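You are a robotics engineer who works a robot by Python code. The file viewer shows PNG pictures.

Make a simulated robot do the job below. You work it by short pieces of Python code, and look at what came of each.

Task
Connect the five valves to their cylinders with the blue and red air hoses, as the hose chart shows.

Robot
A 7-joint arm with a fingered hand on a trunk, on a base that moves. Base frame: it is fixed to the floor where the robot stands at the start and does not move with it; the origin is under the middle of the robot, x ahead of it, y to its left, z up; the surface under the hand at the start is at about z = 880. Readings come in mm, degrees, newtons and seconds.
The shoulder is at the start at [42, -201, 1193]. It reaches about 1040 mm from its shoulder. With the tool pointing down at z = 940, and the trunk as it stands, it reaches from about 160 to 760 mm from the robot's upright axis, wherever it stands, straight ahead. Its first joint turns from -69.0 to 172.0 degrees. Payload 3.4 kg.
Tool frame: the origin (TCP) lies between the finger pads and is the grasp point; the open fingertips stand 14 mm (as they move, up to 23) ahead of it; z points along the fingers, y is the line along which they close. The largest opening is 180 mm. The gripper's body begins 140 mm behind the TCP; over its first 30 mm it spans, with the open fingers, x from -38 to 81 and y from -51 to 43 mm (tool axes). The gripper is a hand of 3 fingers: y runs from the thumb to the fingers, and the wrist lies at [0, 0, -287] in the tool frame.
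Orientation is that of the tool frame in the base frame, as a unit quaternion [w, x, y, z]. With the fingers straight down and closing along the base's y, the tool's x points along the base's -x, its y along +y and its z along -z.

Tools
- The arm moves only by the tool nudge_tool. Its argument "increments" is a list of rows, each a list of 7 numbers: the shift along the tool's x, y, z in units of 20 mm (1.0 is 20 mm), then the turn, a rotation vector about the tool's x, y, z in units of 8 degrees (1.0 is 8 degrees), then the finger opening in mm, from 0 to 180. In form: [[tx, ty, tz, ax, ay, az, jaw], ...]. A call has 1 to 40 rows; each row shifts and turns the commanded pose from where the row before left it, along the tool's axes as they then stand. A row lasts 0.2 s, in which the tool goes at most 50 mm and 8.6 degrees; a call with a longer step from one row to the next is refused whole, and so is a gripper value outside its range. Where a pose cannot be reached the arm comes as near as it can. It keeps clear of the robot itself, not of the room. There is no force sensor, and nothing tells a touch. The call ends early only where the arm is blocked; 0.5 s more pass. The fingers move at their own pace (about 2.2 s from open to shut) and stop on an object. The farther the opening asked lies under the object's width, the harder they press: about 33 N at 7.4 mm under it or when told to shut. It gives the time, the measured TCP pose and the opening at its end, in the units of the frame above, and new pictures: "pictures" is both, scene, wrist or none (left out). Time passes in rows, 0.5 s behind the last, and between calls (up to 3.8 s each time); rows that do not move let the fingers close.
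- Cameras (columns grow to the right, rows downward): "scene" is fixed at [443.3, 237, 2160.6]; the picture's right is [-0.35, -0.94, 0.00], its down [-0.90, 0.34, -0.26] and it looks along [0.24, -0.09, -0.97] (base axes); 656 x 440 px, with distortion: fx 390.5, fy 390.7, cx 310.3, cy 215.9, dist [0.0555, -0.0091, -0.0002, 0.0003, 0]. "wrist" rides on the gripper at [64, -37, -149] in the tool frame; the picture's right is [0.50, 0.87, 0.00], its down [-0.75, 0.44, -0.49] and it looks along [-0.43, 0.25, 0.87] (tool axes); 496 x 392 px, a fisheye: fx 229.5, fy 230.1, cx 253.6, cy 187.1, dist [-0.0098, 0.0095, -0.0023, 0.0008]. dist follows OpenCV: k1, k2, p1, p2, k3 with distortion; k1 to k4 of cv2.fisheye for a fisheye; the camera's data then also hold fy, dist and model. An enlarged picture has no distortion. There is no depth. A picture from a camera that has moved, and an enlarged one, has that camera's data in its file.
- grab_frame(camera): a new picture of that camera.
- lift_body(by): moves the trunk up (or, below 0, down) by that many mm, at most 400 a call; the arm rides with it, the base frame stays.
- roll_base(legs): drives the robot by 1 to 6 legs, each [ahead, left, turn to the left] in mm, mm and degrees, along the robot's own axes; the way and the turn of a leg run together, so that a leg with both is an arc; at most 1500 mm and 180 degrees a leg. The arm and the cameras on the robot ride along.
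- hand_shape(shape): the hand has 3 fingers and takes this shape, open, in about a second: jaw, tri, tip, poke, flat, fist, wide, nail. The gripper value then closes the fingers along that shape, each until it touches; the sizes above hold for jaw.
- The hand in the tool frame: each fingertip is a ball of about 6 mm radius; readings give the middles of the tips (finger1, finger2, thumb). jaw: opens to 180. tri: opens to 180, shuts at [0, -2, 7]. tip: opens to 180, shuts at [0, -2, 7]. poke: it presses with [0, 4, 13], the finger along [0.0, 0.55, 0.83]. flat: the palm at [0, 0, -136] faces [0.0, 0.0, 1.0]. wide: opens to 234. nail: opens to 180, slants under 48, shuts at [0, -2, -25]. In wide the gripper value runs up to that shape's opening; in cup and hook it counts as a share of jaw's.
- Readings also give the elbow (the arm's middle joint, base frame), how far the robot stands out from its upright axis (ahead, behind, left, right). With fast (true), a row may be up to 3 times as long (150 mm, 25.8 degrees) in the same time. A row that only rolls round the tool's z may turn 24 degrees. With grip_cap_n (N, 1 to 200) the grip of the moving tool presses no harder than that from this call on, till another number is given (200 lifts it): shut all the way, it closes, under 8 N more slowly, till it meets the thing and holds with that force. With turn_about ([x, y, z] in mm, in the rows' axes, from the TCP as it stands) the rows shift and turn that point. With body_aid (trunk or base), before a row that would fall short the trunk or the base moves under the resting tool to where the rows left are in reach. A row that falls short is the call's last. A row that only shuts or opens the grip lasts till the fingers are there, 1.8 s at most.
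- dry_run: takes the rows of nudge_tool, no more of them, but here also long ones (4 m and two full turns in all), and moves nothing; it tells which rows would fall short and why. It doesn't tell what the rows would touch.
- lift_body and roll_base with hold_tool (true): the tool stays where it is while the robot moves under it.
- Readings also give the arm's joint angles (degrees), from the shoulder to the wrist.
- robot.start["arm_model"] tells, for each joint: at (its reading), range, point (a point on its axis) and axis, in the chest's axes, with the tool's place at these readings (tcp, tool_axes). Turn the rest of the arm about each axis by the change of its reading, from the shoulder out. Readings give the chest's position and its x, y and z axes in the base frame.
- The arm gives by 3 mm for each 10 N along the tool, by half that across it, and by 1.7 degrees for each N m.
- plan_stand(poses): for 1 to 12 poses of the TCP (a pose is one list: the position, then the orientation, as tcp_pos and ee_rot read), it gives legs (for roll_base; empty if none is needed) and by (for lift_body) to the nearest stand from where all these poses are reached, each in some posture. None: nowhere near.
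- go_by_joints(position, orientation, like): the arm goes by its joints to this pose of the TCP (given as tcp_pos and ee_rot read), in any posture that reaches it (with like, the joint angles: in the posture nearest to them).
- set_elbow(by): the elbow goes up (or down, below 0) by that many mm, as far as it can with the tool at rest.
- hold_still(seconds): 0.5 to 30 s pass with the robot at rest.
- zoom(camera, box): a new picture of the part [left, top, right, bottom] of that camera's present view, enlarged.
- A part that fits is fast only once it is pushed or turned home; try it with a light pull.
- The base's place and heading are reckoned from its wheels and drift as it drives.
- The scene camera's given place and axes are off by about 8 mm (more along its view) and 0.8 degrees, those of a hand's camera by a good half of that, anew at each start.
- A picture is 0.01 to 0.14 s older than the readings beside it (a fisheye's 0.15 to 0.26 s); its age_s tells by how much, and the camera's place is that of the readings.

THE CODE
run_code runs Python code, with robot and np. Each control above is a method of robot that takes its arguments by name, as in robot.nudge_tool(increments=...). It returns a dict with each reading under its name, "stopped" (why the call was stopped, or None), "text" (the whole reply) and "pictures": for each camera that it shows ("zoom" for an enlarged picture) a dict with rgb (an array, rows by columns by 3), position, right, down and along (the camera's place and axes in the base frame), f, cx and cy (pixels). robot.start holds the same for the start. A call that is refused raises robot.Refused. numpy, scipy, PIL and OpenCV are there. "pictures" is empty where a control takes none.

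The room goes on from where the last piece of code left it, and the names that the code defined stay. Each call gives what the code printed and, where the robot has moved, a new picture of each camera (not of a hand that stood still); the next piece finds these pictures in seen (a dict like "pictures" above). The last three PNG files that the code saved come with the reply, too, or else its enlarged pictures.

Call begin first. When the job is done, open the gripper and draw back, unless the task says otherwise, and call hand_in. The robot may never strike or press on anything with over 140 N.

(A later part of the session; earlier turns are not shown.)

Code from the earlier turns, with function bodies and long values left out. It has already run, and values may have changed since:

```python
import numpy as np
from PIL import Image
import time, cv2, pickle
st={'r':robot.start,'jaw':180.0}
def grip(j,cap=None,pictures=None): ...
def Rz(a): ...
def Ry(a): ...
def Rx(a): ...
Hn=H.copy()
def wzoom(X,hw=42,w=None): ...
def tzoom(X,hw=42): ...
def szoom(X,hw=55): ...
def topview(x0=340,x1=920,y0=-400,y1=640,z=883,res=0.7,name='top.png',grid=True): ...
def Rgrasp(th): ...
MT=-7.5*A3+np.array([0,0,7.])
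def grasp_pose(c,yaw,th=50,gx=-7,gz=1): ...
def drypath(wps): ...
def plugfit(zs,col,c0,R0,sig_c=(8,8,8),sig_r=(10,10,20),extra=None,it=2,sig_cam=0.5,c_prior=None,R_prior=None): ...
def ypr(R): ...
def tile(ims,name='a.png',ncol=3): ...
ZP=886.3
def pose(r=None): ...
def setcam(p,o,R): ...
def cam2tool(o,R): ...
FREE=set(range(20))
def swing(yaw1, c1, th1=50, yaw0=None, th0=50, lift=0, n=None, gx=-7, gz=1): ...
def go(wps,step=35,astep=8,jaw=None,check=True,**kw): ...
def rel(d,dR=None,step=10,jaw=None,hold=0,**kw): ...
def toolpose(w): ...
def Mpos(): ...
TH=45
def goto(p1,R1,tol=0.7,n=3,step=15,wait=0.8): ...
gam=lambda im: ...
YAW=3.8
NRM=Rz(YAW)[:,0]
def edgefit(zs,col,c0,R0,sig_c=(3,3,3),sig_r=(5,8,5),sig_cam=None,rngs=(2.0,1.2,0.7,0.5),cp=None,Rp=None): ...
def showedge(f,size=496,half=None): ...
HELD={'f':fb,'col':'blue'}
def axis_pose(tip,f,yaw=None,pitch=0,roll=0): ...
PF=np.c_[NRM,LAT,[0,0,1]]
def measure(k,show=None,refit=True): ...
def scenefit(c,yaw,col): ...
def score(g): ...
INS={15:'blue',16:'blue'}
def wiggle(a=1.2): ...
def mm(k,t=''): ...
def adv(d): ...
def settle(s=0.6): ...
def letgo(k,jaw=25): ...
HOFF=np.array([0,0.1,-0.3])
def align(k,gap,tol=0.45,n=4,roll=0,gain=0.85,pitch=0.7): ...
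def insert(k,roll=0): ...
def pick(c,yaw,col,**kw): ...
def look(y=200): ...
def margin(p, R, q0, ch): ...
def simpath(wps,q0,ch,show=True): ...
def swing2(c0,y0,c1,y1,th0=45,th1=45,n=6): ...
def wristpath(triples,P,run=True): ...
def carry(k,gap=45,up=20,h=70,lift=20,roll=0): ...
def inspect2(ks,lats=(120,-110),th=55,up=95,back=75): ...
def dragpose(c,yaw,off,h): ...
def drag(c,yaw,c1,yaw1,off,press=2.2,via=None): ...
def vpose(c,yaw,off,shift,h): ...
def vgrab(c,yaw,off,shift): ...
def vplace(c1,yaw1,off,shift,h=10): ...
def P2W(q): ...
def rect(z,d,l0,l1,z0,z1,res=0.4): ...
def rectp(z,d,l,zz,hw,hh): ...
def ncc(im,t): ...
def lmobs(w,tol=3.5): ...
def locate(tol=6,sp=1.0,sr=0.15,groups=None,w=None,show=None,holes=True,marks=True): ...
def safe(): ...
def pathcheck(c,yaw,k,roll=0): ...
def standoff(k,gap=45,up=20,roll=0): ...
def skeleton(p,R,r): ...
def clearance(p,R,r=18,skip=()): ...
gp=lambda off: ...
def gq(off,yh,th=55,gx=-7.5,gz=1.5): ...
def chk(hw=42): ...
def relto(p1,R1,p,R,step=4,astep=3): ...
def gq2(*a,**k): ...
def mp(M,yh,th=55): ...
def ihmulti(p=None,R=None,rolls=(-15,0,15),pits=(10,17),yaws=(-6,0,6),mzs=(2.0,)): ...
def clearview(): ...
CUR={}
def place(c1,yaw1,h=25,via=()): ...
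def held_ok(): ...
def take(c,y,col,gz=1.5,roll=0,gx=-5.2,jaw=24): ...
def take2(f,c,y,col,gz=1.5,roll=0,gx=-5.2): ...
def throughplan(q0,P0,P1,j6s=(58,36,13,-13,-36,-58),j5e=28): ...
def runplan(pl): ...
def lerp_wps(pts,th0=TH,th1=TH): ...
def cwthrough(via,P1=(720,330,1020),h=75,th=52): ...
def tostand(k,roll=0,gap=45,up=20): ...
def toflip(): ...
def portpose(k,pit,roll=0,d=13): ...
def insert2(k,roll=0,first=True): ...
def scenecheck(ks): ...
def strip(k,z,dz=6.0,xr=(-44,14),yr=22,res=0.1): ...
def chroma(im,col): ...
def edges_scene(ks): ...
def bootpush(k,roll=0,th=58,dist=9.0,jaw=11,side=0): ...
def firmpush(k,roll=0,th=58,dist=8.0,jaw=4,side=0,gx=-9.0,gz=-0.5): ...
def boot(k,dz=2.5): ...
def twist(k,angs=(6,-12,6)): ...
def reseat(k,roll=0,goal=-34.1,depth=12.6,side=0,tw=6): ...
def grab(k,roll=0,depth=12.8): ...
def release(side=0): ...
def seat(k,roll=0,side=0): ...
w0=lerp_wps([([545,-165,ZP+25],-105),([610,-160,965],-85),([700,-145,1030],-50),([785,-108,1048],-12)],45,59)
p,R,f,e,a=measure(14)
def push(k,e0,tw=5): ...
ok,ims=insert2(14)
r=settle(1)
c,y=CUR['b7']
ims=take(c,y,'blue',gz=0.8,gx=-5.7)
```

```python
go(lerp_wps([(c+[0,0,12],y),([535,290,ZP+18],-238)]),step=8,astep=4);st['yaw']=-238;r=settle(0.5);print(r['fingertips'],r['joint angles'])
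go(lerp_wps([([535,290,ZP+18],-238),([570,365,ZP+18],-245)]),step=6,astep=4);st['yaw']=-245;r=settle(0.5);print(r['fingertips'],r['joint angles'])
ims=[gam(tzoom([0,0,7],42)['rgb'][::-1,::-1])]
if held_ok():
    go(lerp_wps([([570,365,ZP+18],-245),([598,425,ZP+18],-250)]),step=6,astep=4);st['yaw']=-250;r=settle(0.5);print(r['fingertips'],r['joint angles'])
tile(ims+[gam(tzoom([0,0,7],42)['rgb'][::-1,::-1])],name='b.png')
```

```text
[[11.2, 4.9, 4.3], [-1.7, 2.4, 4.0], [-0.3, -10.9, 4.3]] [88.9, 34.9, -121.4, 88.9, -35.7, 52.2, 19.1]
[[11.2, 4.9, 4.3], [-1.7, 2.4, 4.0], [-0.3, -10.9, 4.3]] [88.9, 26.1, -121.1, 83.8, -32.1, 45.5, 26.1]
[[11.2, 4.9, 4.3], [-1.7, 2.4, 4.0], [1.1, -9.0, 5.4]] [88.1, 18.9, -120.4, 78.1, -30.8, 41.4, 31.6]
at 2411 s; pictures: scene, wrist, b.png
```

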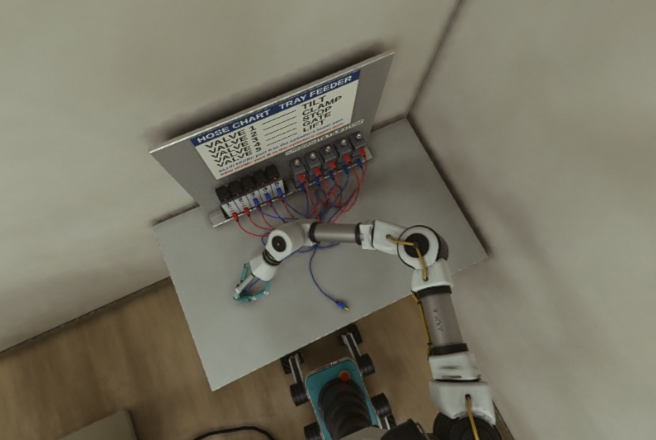

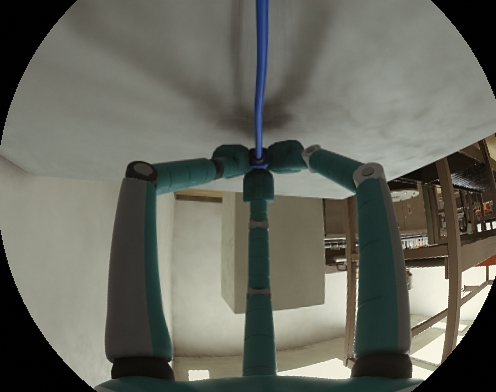

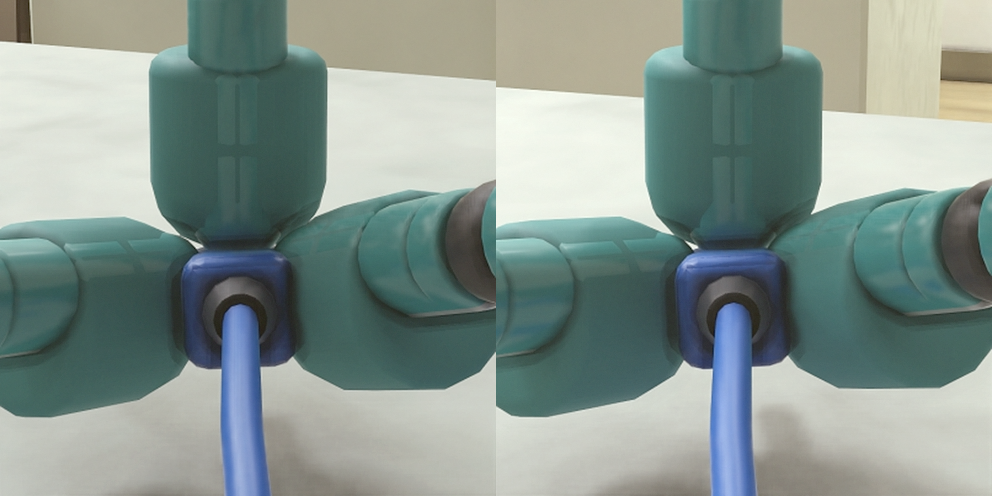

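```python
g=ihmulti(rolls=(0,),pits=(12,18),yaws=(-4,3));mz=((MT-g['c'])@g['R'])[2]
if mz<2.4:
    cwthrough([([620,330,1000],-240)],P1=(705,370,1035),h=15)
    f=tostand(0,roll=-15)
    p,R,f,e,a=measure(0);tile(showedge(f,400),name='b.png');print(st['r']['fingertips'])
```

```text
multi 39 lat -1.3 {'M_in_plug': array([-6.42, -1.65,  1.16]), 'ypr': array([  1.83, -16.02,   3.09]), 'tip': array([30.8 ,  2.7 , -9.98]), 'inl': 0.88, 'sd': array([0.18, 0.21, 0.29, 1.75, 0.47, 0.65]), 'n': [{'body': 11, 'base': 23, 'hose': 32}]}
[  90.   31. -118.   76.  -16.   58.   16.] M [ 638.  332. 1007.] ypr [112.  13.   0.] elbow [ 477. -132. 1273.] wrist [ 729.  105. 1170.]
[  91.   38. -120.   91.   -8.   36.   17.] M [ 653.  341. 1012.] ypr [95. 17.  0.] elbow [ 453. -175. 1276.] wrist [ 674.   85. 1156.]
[  92.   42. -121.  105.    1.   13.   14.] M [ 666.  348. 1018.] ypr [79. 18.  0.] elbow [ 437. -197. 1278.] wrist [ 618.   93. 1157.]
[  93.   41. -120.  116.   10.  -13.   14.] M [ 679.  355. 1023.] ypr [64. 15.  0.] elbow [ 440. -193. 1285.] wrist [ 568.  130. 1178.]
[  94.   36. -116.  122.   19.  -36.   19.] M [ 692.  362. 1029.] ypr [49.  9.  0.] elbow [ 461. -162. 1293.] wrist [ 539.  183. 1206.]
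[  94.   27. -112.  122.   27.  -58.   28.] M [ 705.  369. 1035.] ypr [33.  5.  0.] elbow [ 488. -108. 1299.] wrist [ 520.  250. 1230.]
  -> [89.2, 31.5, -114.6, 76.5, -19.1, 58.5, 18.2] [-1.6, 2.7, 4.6]
  -> [88.8, 38.6, -117.1, 90.8, -11.5, 36.0, 19.2] [-1.6, 2.7, 4.6]
  -> [91.4, 42.2, -120.3, 104.8, -1.4, 12.9, 16.5] [-1.6, 2.7, 4.6]
  -> [93.4, 41.5, -119.4, 117.2, 12.7, -13.7, 12.3] [-1.6, 2.7, 4.6]
  -> [95.7, 35.7, -117.5, 122.3, 19.2, -35.9, 19.9] [-1.6, 2.7, 4.6]
  -> [94.3, 27.4, -111.3, 122.9, 28.0, -58.6, 27.8] [-1.9, 2.0, 4.1]
[[10.2, 7.5, 4.9], [-1.9, 1.8, 5.1], [0.6, -11.1, 4.8]] [88.9, 6.8, -116.1, 103.8, 24.1, -89.4, 41.2] [516.2, 25.3, 1269.5]
multi 54 lat -1.1 {'M_in_plug': array([-6.01, -1.5 ,  3.01]), 'ypr': array([ -1.4 , -11.7 ,  -2.41]), 'tip': array([30.75,  0.62, -9.5 ]), 'inl': 0.95, 'sd': array([0.15, 0.16, 0.28, 1.27, 0.39, 0.54]), 'n': [{'body': 19, 'base': 32, 'hose': 31}]}
  tip [-45.98   0.08  21.74] y/p [-1.16  4.56] | nh (1, 6) rms 0.17 d [ 0.52 -0.77 -0.05] | inhand [-2.33 -9.73 -2.43] M [-5.34 -1.66  3.09] inl 0.89 [[16, 30, 29], [2, 13, 11]] pin 13
[[10.2, 7.5, 4.9], [-1.9, 1.8, 5.1], [0.6, -11.1, 4.8]]
at 2437 s; pictures: scene, wrist, b.png
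```

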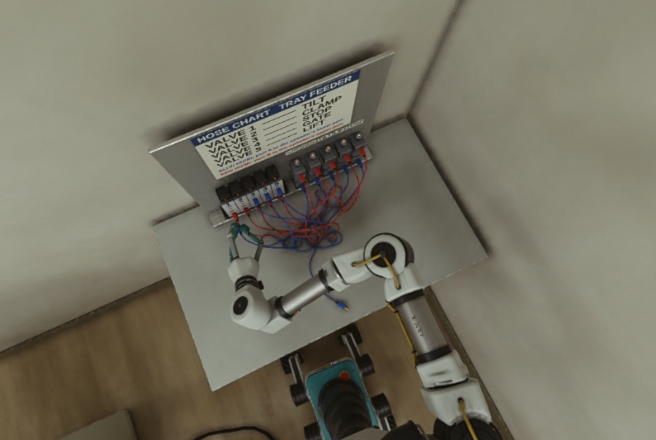

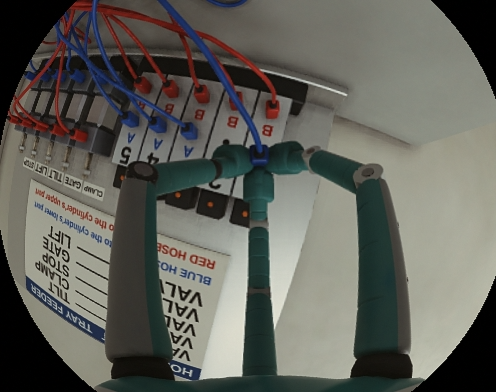

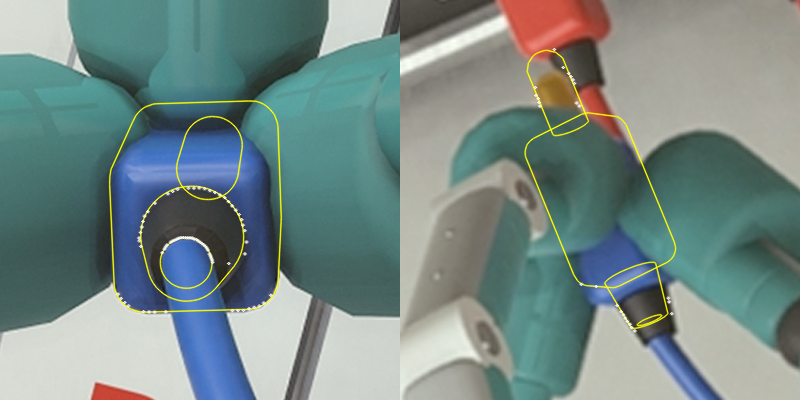

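```python
go([grasp_pose([740,350,975],15,52),grasp_pose([700,365,ZP+30],50,45),grasp_pose([690,375,ZP+16],75,45)],step=18,astep=7);st['yaw']=75;r=settle(0.5);print(r['fingertips'])
if held_ok():
    go([grasp_pose([700,440,ZP+16],85,45)],step=6,astep=4);r=settle(0.5);print(r['fingertips']);ims=[gam(tzoom([0,0,7],60)['rgb'][::-1,::-1])]
    go([grasp_pose([700,410,ZP+14],80,45)],step=8,astep=4);st['yaw']=80;settle(0.5)
a,b=Mpos();rel([0,0,ZP+4-(0.6*a[2]+0.4*b[2])],step=4);settle(0.5);grip(26,cap=40);settle(0.5);rel([0,0,15],step=5);rel([0,0,60],step=15)
go(swing(20,[740,500,1070],th1=45,th0=45,yaw0=st['yaw']));st['yaw']=20;settle(0.8)
topview(420,900,-130,480,res=0.55);tile(ims,name='b.png')
```

```text
[[10.2, 7.5, 4.9], [-1.2, 1.6, 3.6], [0.5, -10.3, 5.0]]
[[9.7, 6.8, 6.2], [1.1, 0.2, 2.1], [0.0, -10.8, 5.4]]
at 2462 s; pictures: scene, wrist, top.png, b.png
```

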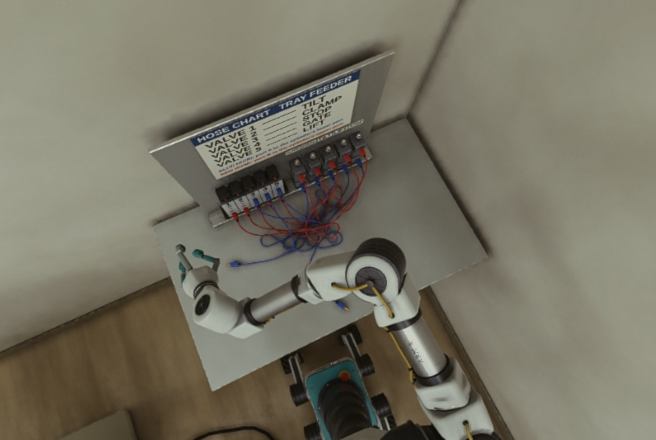

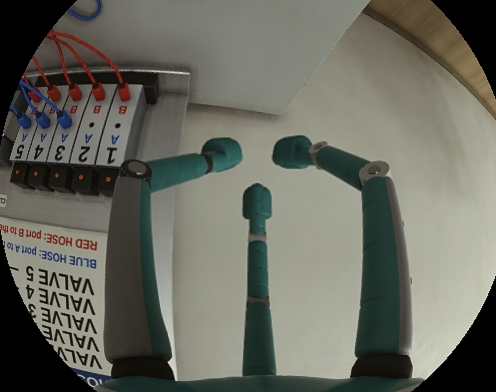

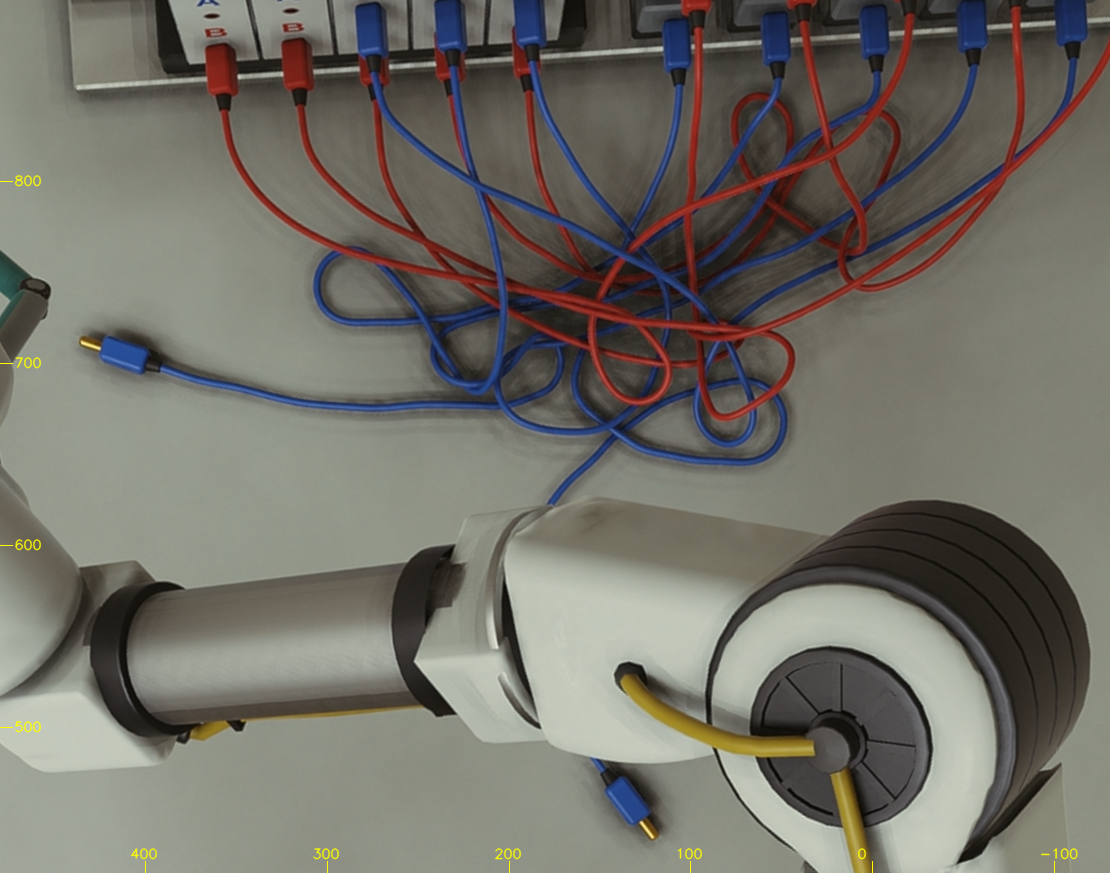

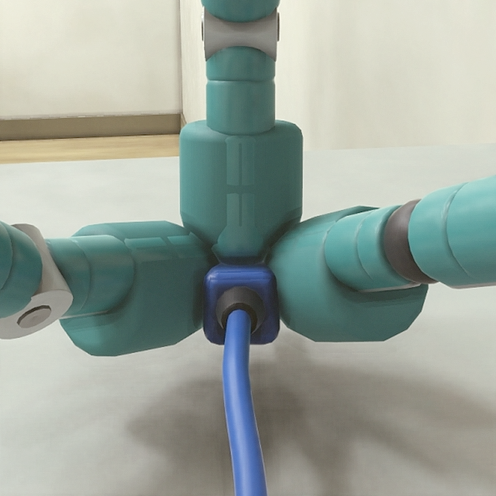

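```python
c,y,g=scenefit((704,412),75,'blue');CUR['b7']=(c,y)
ims=take(c,y,'blue',gz=0.8,gx=-6.0);print(held_ok())
if held_ok():
    go(lerp_wps([(c+[0,0,12],y),([740,400,ZP+45],45),([770,365,975],12)],45,55),step=16,astep=6);st['yaw']=12
    f=standoff(0,gap=35,up=10,roll=-15)
    p,R,f,e,a=measure(0);ims+=showedge(f,400);print(st['r']['fingertips'])
tile(ims,name='b.png',ncol=5)
```

```text
scene fit [704.35 411.74 886.3 ] 71.2 0.86 160
wrist fit [ 2.06  0.94 -0.39] [-0.06  0.39  0.02] 0.82 [{'body': 112, 'pin': 13, 'base': 27, 'hose': 27}] [100.7, 18.8, -135.6, 99.7, 31.4, -3.7, 5.3]
above: M [-7.08  0.14 12.89] z 12.3 0.75
down 2.224251120209715 2.548401283020894 [[16.1, 8.4, 6.7], [-16.1, 9.2, 7.5], [-0.6, -17.8, 7.5]]
held 14.9 [[11.3, 6.2, 7.3], [-1.7, 2.3, 4.4], [-0.6, -12.0, 6.1]]
{'M_in_plug': array([-7.88, -0.77,  1.19]), 'ypr': array([ -0.47, -14.74,  -1.35]), 'tip': array([32.46,  0.48, -9.79]), 'inl': 0.93, 'sd': array([0.16, 0.18, 0.3 , 1.3 , 0.42, 0.6 ]), 'n': [{'body': 16, 'base': 27, 'hose': 31}]}
multi 53 lat -0.2 {'M_in_plug': array([-6.44, -0.73,  1.  ]), 'ypr': array([ -0.61, -14.86,  -2.71]), 'tip': array([31.1 ,  0.35, -9.32]), 'inl': 0.92, 'sd': array([0.15, 0.17, 0.29, 1.34, 0.41, 0.56]), 'n': [{'body': 14, 'base': 37, 'hose': 32}]}
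True
[[9.4, 5.8, 6.3], [-3.3, 2.1, 4.8], [0.1, -12.0, 4.7]] [84.1, 7.2, -112.7, 100.8, 20.3, -89.8, 37.1] [509.9, 21.9, 1239.5]
multi 56 lat 0.3 {'M_in_plug': array([-6.34, -0.93,  1.01]), 'ypr': array([ -0.7 , -12.31,  -1.11]), 'tip': array([31.39,  0.52, -7.9 ]), 'inl': 0.94, 'sd': array([0.15, 0.15, 0.29, 1.31, 0.41, 0.53]), 'n': [{'body': 17, 'base': 33, 'hose': 31}]}
  tip [-37.33   0.18  12.08] y/p [0.4  5.43] | nh (0, 6) rms 0.15 d [0.07 0.73 0.09] | inhand [-0.98 -8.62  2.53] M [-5.95 -0.83  1.85] inl 0.89 [[20, 35, 30], [15, 9, 25]] pin 9
[[9.4, 5.8, 6.3], [-3.3, 2.1, 4.8], [0.1, -12.0, 4.7]]
at 2489 s; pictures: scene, wrist, b.png
```

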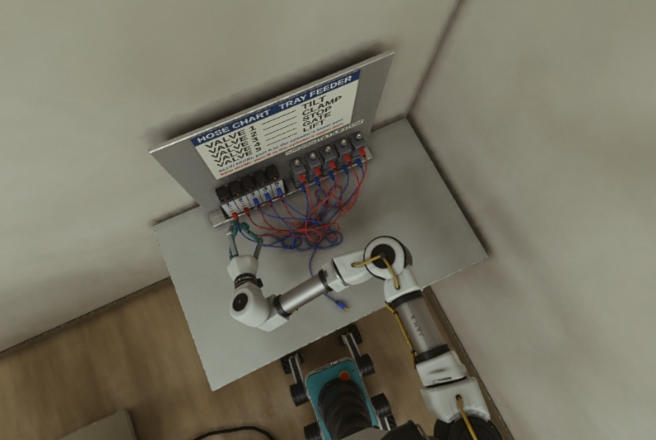

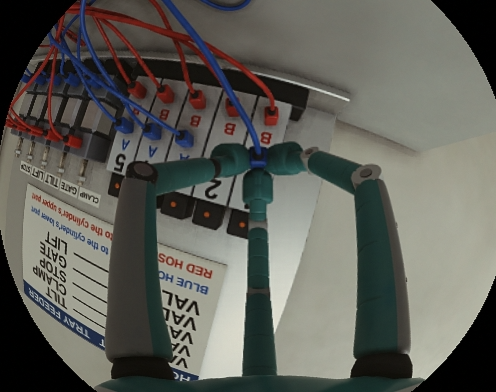

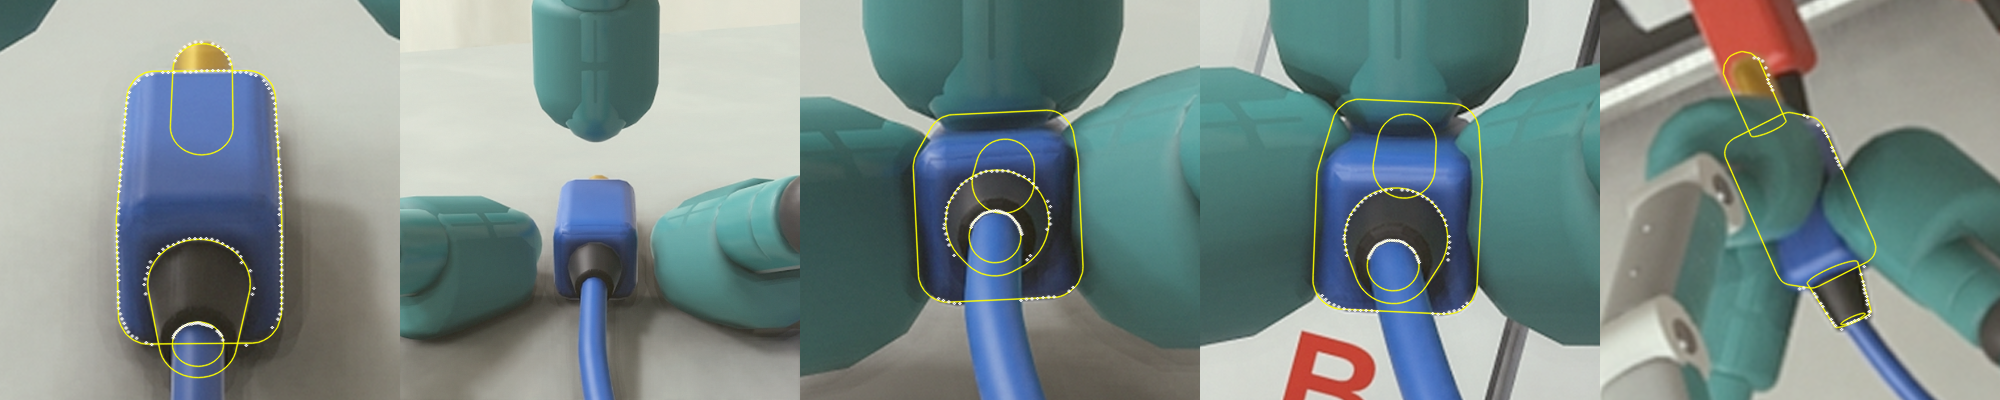

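```python
HELD['hist']=[-12.3,-10]
e=align(0,3.5,n=2,tol=0.9,roll=-15);ims=showedge(HELD['f'],400);HELD['gx0']=HELD['gx'];ok=False
if np.hypot(e[1],e[2])<1.5:
    ok=push(0,e);ims+=showedge(HELD['f'],400)
    if ok: letgo(0)
print(ok,st['r']['fingertips']);tile(ims,name='b.png',ncol=4)
```

```text
tip [-37.24   0.28  12.78] y/p [0.76 8.55] | nh (0, 6) rms 0.13 d [0.06 0.76 0.11] | inhand [-1.45 -5.51  2.71] M [-5.98 -0.93  2.93] inl 0.92 [[14, 32, 30], [14, 10, 30]] pin 10
  tip [-3.68  0.29  2.68] y/p [2.39 5.66] | nh (0, 3) rms 0.12 d [ 0.19  0.25 -0.3 ] | inhand [-0.24 -3.99 -0.19] M [-5.48 -0.72  4.41] inl 0.93 [[15, 31, 30], [20, 16, 23]] pin 16
  tip [-4.42  0.59 -4.94] y/p [ 2.51 -3.53] | nh (0, 3) rms 0.06 d [-0.01 -0.17  0.53] | inhand [ 3.27 -9.65  0.84] M [-5.63 -0.78  6.15] inl 0.61 [[17, 14], [1, 7, 2]] pin 7
aligned [-4.38  1.08 -2.38] [ 3.34 -1.07]
False [[10.2, 7.2, 5.8], [0.6, 0.2, 1.9], [-0.3, -12.0, 6.0]]
at 2509 s; pictures: scene, wrist, b.png
```

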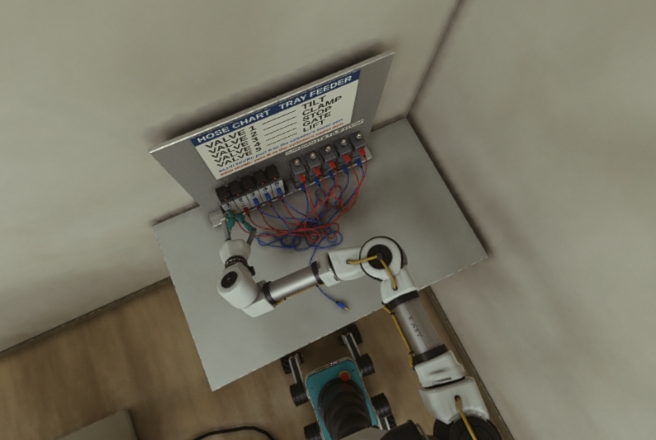

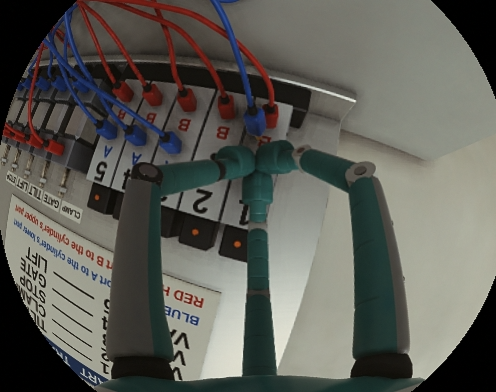

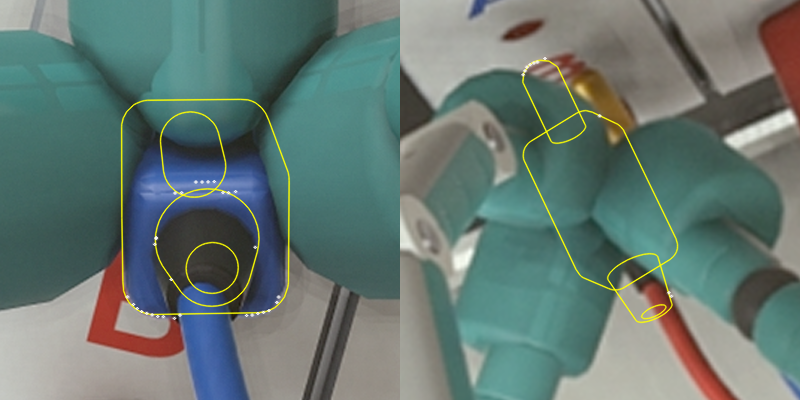

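```python
grip(24,cap=40);rel(-40*NRM+[0,0,45],step=15);st['yaw']=YAW
go([grasp_pose([760,480,1080],15,45)],step=25);st['yaw']=15;settle(1)
topview(420,900,-130,480,res=0.55)
z=wzoom(np.array([790,300,900.]),85);Image.fromarray(cv2.resize(gam(z['rgb'][::-1,::-1]),None,fx=1.6,fy=1.6,interpolation=cv2.INTER_CUBIC)).save('b.png')
edges_scene([5,6]);
```

```text
1B front edge -1.9 boot end -34.1 y 0.1
2B front edge -1.9 boot end -34.0 y -0.1
at 2514 s; pictures: scene, wrist, top.png, b.png
```

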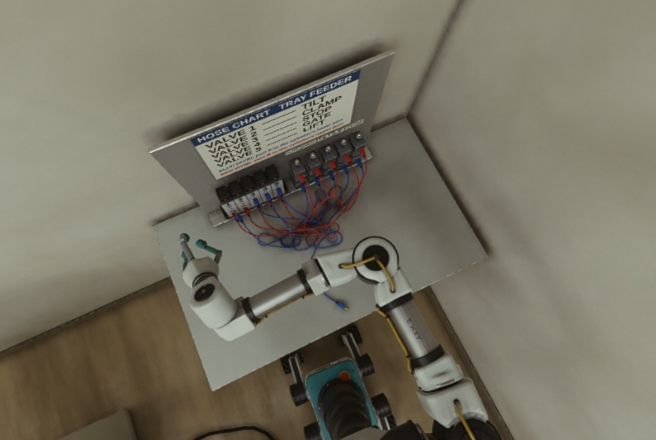

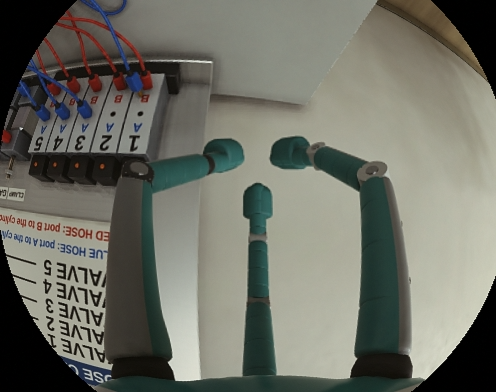

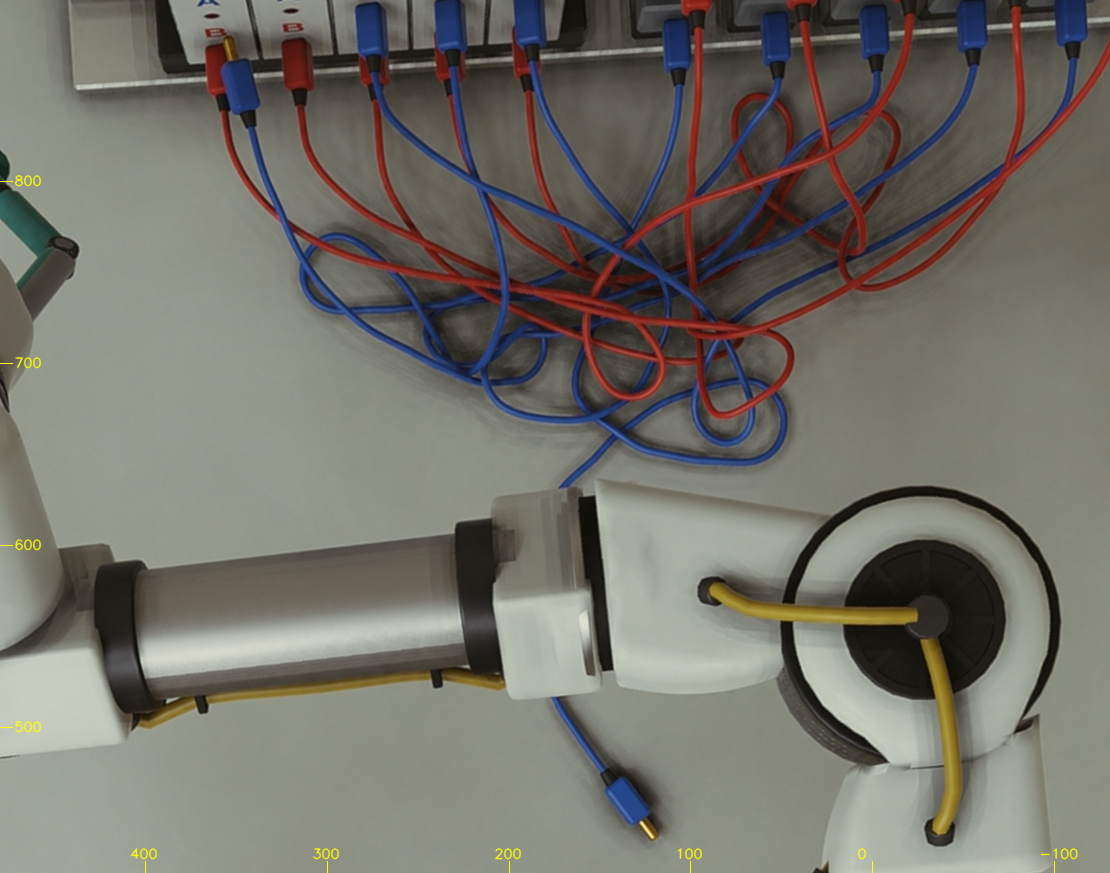

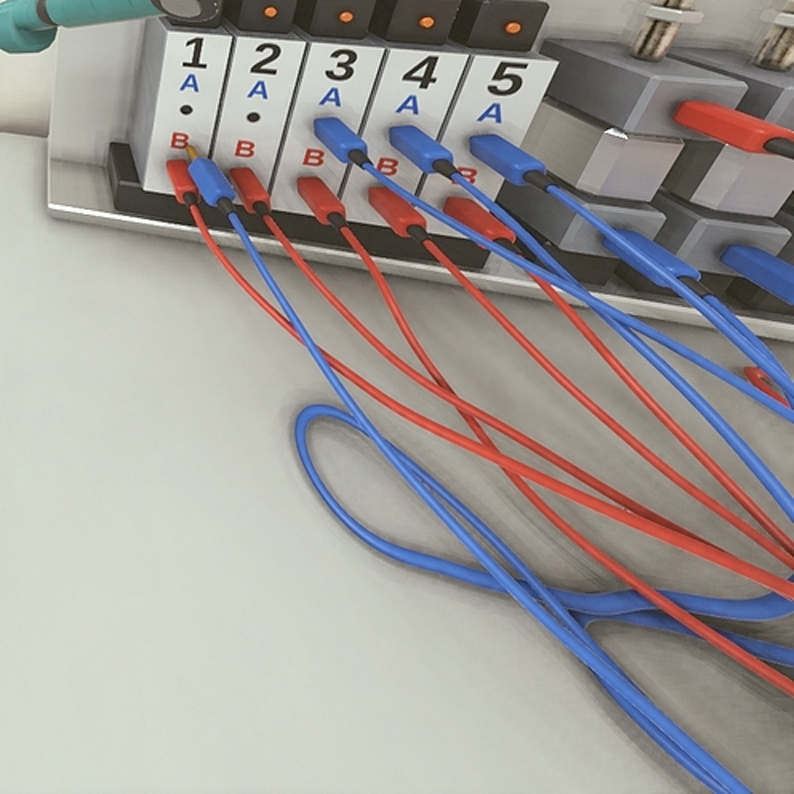

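```python
c0=np.array([835,346,958.]);V=[]
for P_,yw in (([750,440,1030],YAW),([755,250,1040],YAW),([770,335,1020],YAW)):
    go([grasp_pose(P_,yw,50)],step=22);st['yaw']=yw;settle(0.9)
    L=locate(tol=4,sp=0.8,sr=0.1);print(L['n'],L['d'][:3]);V.append(setcam(wzoom(c0,42,L['w']),L['o'],L['R']))
    if len(V)==1: zs=szoom(c0)
tile([gam(v['rgb'][::-1,::-1]) for v in V]+[zs['rgb']],name='b.png',ncol=4)
```

```text
(1, 0) [ 0.01  0.45 -0.57]
(0, 19) [-0.69  0.4  -0.14]
(1, 13) [0.61 0.11 0.02]
at 2521 s; pictures: scene, wrist
```

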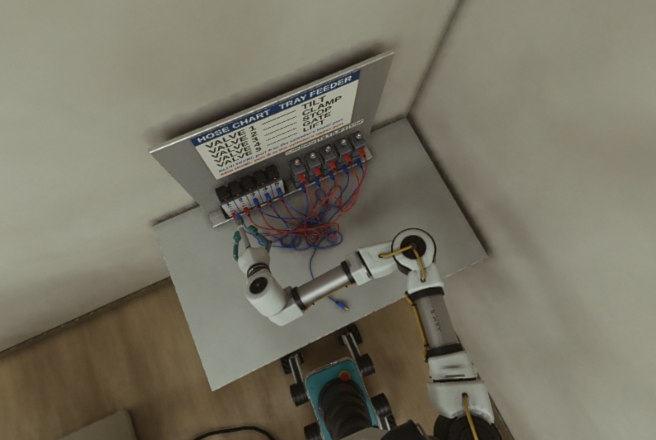

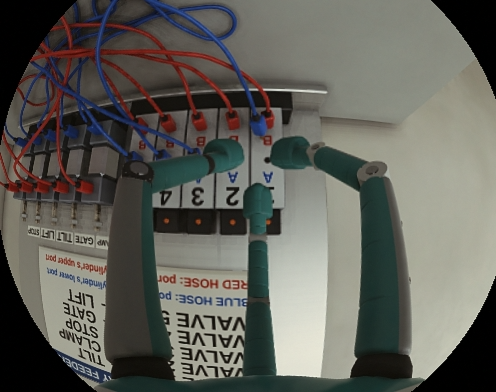

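View /workdir/runs/start0/b.png

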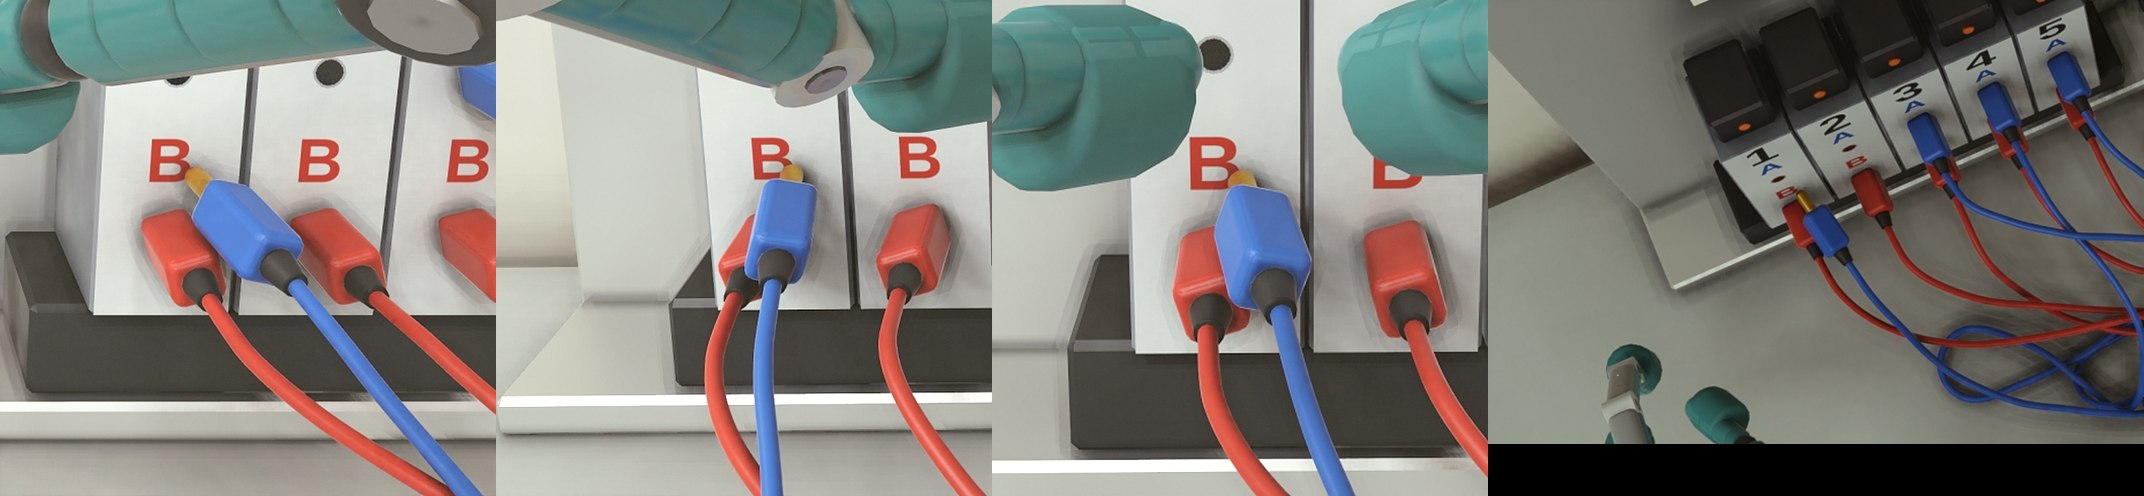

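```python
import inspect
print(HELD['col'])
def Rypr(y,p,r): return Rz(y)@Ry(-p)@Rx(r)
f0=plugfit(V,HELD['col'],[835,346,958],Rypr(12,15,0),sig_r=(30,20,20),it=3)
print(f0['c'],ypr(f0['R']),f0['inl'])
best=None
for ro in (-30,-15,0,15,30,45):
    y_,p_,r_=ypr(f0['R'])
    g=edgefit(V+[zs],HELD['col'],f0['c'],Rypr(y_,p_,ro),sig_r=(15,8,5),rngs=(3,2,1.2,0.7,0.5),sig_cam=[0.3]*3+[0.5])
    print(ro,g['c'],ypr(g['R']),round(g['inl'],2),round(score(g)))
    if best is None or score(g)>score(best): best=g
fp=best
tile(showedge(fp),'perch1.png',4)
print((fp['c']-Hn[5])@PF)
```

```text
blue
[829.85 342.26 957.52] [14.57  8.14 14.88] 0.6861063464837049
-30 [828.53 342.1  957.88] [ 14.47   8.08 -20.39] 0.85 192
-15 [828.72 342.03 957.63] [14.54  7.66 14.38] 0.85 329
0 [828.87 342.05 957.53] [14.55  7.6  16.67] 0.87 299
15 [828.9  342.04 957.5 ] [14.37  7.58 18.34] 0.85 316
30 [829.07 342.06 957.42] [14.54  7.57 17.82] 0.87 300
45 [828.82 342.04 957.55] [14.37  7.56 18.44] 0.86 310
[-25.71 -10.11  13.17]
at 2521 s; pictures: perch1.png
```

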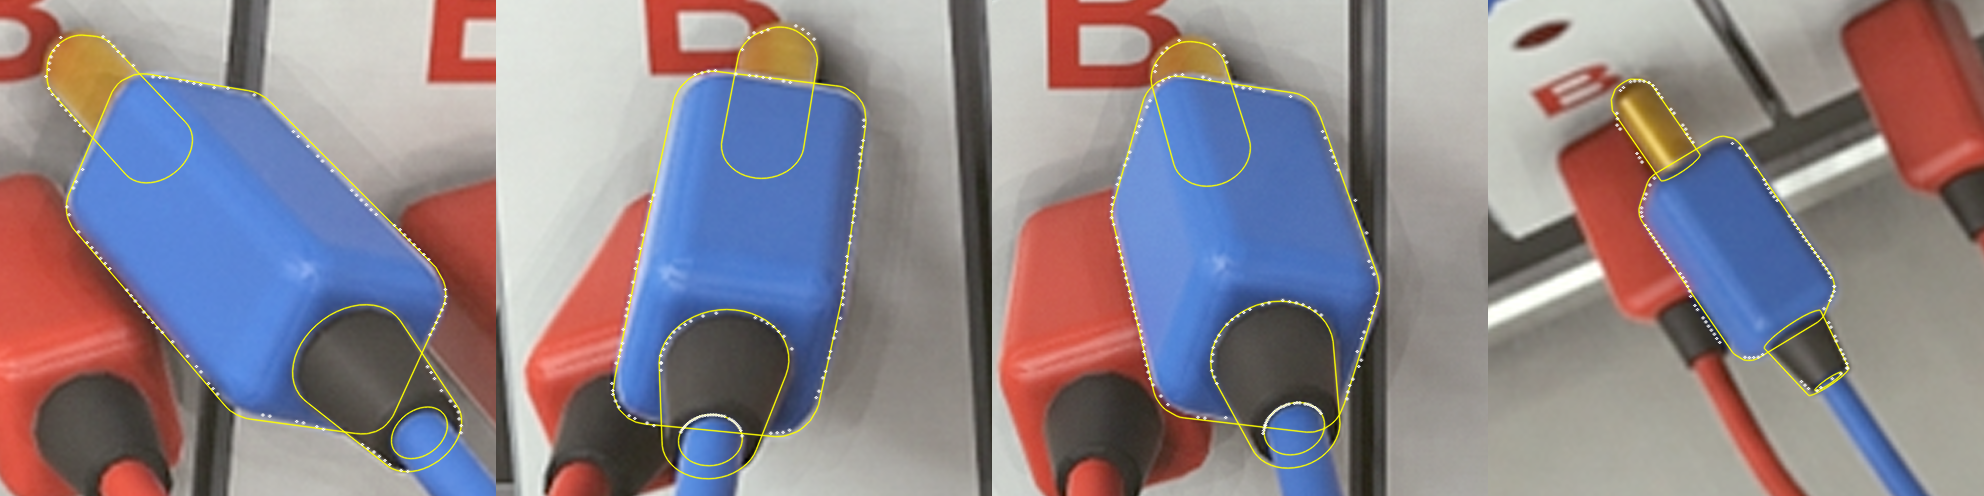

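```python
def gpose(c,Rp,th=45,gx=-5.5,gz=0.8):
    R=Rp@Rgrasp(th);M=np.array(c,float)+Rp@np.array([gx,0,gz]);return M-R@MT,R
for ro in (0,8,16):
  for th in (45,52):
    p,R=gpose(fp['c'],Rypr(14.5,7.6,ro),th)
    print(ro,th,[clearance(p,R,r) for r in (18,12)],drypath([(p,R)])[:30])
im=topview(430,900,-250,560,res=0.7)
Image.fromarray(im).save('top7.png') if isinstance(im,np.ndarray) else None
```

```text
0 45 [('1B', np.float64(1.3), 'face', np.float64(7.8)), ('1B', np.float64(2.1), 'face', np.float64(11.4))] every row is in reach
0 52 [('1B', np.float64(1.2), 'face', np.float64(10.4)), ('1B', np.float64(2.3), 'face', np.float64(13.3))] every row is in reach
8 45 [('2B', np.float64(0.4), 'face', np.float64(7.3)), ('1B', np.float64(3.3), 'face', np.float64(11.0))] every row is in reach
8 52 [('2B', np.float64(0.4), 'face', np.float64(9.8)), ('1B', np.float64(3.4), 'face', np.float64(12.9))] every row is in reach
16 45 [('2B', np.float64(0.1), 'face', np.float64(6.8)), ('2B', np.float64(4.1), 'face', np.float64(10.6))] every row is in reach
16 52 [('2B', np.float64(0.1), 'face', np.float64(9.2)), ('2B', np.float64(4.2), 'face', np.float64(12.4))] every row is in reach
at 2521 s; pictures: scene, wrist, top.png, top7.png
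```

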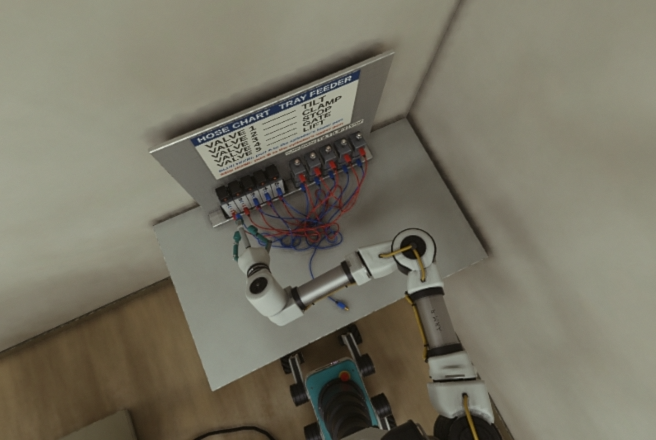

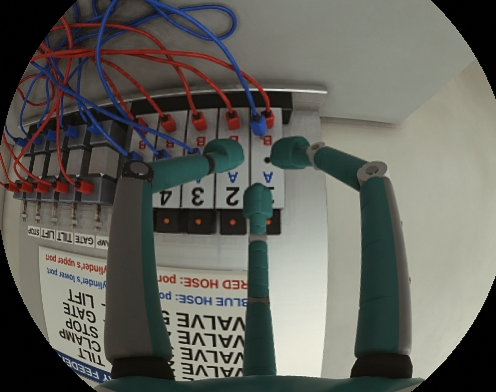

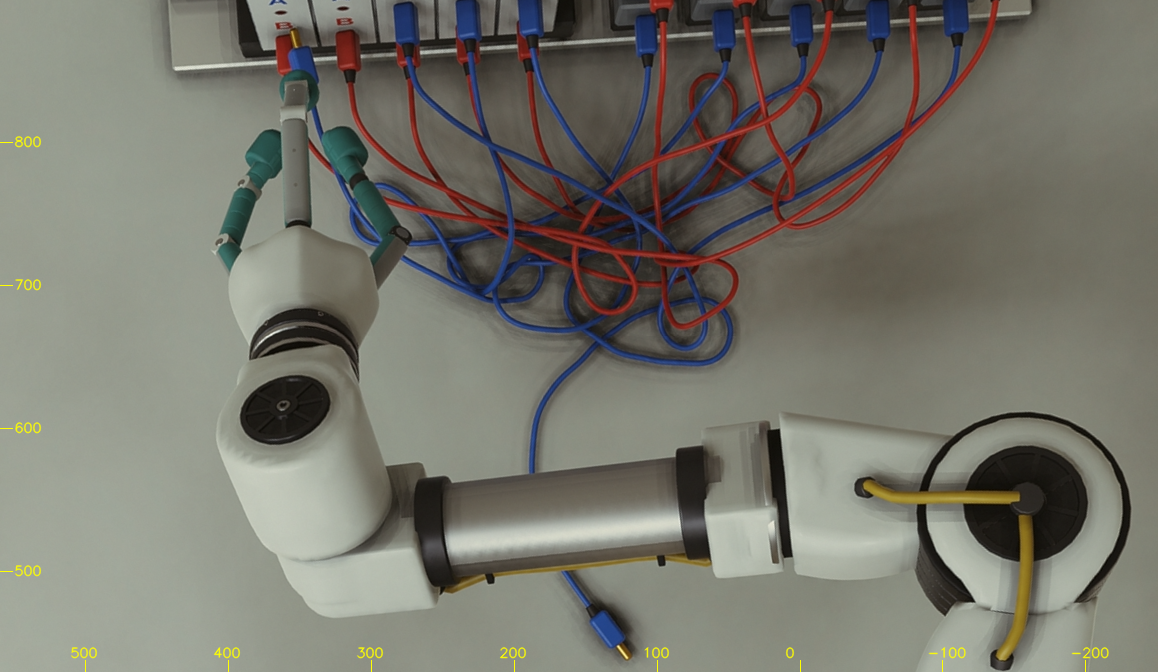

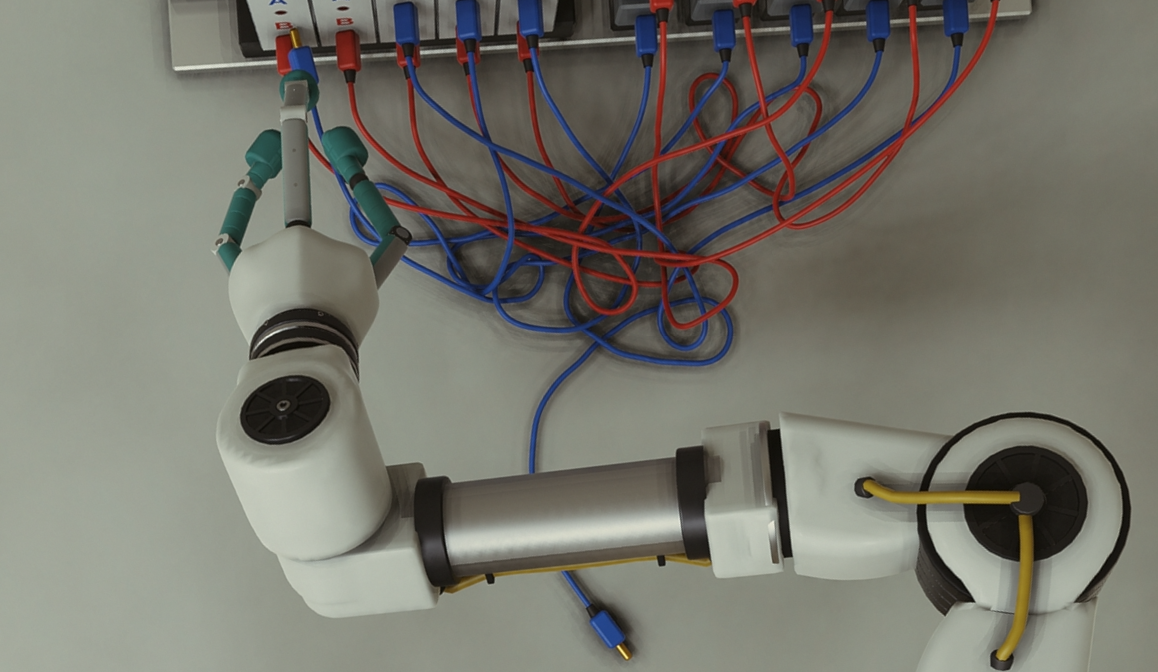

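```python
cP=fp['c'].copy();RPl=fp['R'].copy();RG=Rypr(14.5,7.6,12)
up=RG[:,2]
p,R=gpose(cP+32*up-4*RG[:,0],RG,45)
go([(p,R)],step=12,astep=4,jaw=22);settle(0.7)
goto(p,R,tol=1.0,n=2)
z=wzoom(cP,42)
f=edgefit([z],'blue',cP,RPl,sig_c=(2.5,3,2.0),sig_r=(1,1,1),rngs=(4,2.5,1.2,0.7),sig_cam=[0.02])
L=locate(tol=4,sp=1.5,sr=0.2);pl,Rl=cam2tool(L['o'],L['R'])
pw,Rw=toolpose(z)
print('wrist fit',(f['c']-cP)@RG,ypr(RG.T@f['R']),f['inl'])
print('M by wrist fit',(pw+Rw@MT-f['c'])@RG,' M by locate',(pl+Rl@MT-cP)@RG,L['n'],L['rms'],' by pose',(pose()[0]+pose()[1]@MT-cP)@RG)
print(st['r']['fingertips'],st['r']['joint angles'])
tile(showedge(f)+[gam(szoom(cP)['rgb'])],'perch2.png')
```

```text
wrist fit [2.48 0.75 0.15] [-0.11  0.76  4.44] 0.7900552486187845
M by wrist fit [-11.72   0.11  33.58]  M by locate [-10.06   0.28  32.82] (2, 6) 0.17547009670000813  by pose [-9.64 -0.7  33.42]
[[14.6, 9.8, 7.4], [-15.6, 8.3, 6.5], [-0.5, -17.1, 6.6]] [78.7, 26.8, -101.6, 104.2, 19.9, -54.4, 35.0]
at 2527 s; pictures: scene, wrist, perch2.png
```

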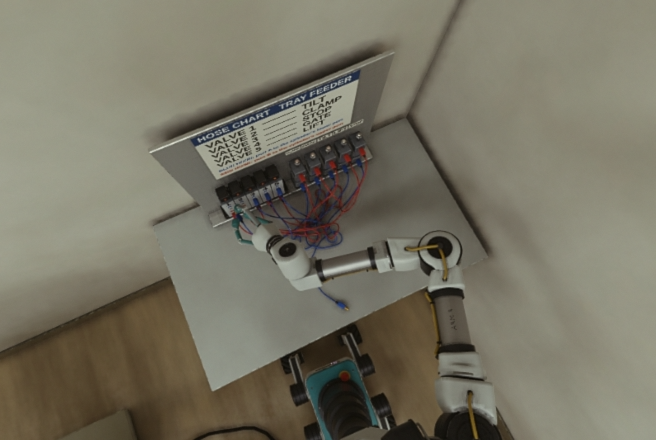

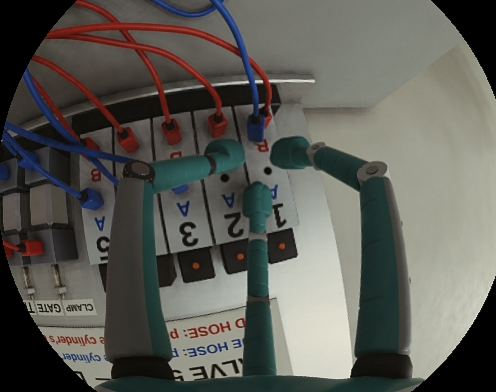

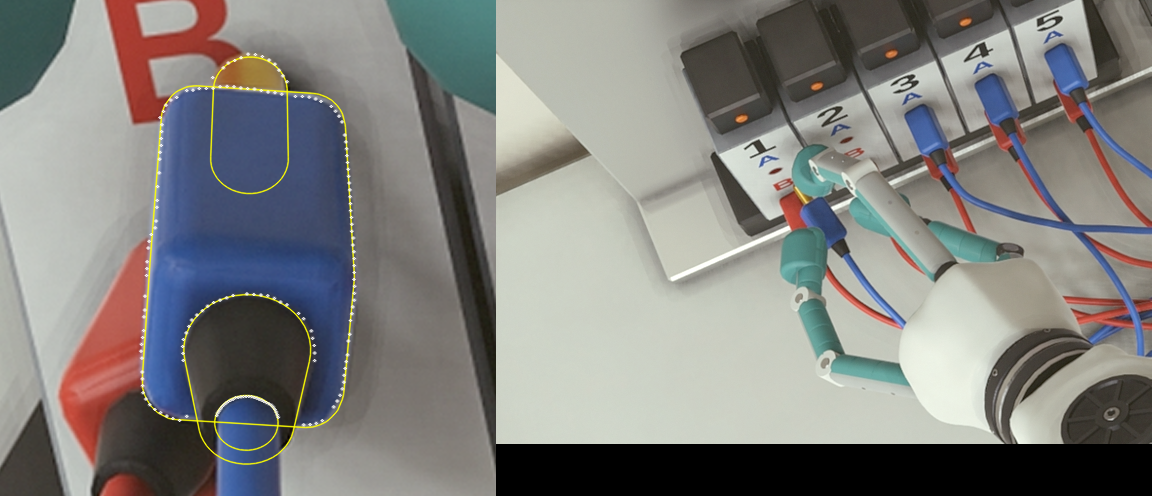

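```python
RG2=Rypr(14.5,7.6,14.5)
def locpose():
    L=locate(tol=4,sp=1.5,sr=0.2);return cam2tool(L['o'],L['R'])
p1,R1=gpose(cP,RG2,45,-5.6,13)
rel(p1-pl,R1@Rl.T,step=7);settle(0.7)
pl,Rl=locpose();z=wzoom(cP,42)
g=edgefit([z],'blue',f['c'],RPl,sig_c=(0.7,3,1),sig_r=(1,1,1),rngs=(3,2,1.2,0.7),sig_cam=[0.02]);pw,Rw=toolpose(z)
m1=(pl+Rl@MT-cP)@RG2;m2=(pw+Rw@MT-g['c'])@RG2;print('above',m1,m2,g['inl'])
lat=np.clip(-0.5*(m1[1]+m2[1])-0.2,-2,2)
rel(RG2@[np.clip(-5.6-m1[0],-2,2),lat,0.7-m1[2]],step=4);r=settle(0.6)
pl,Rl=locpose();print('down',(pl+Rl@MT-cP)@RG2,r['fingertips']);z2=tzoom([0,0,7],45);z3=szoom(cP)
tile([gam(z2['rgb'][::-1,::-1]),gam(z3['rgb'])],'perch3.png')
```

```text
above [-5.91  0.52 12.75] [-8.02  0.49 13.69] 0.8164556962025317
down [-5.08  0.35  0.3 ] [[14.6, 9.8, 7.4], [-15.6, 8.3, 6.5], [-0.5, -17.1, 6.6]]
at 2530 s; pictures: scene, wrist, perch3.png
```

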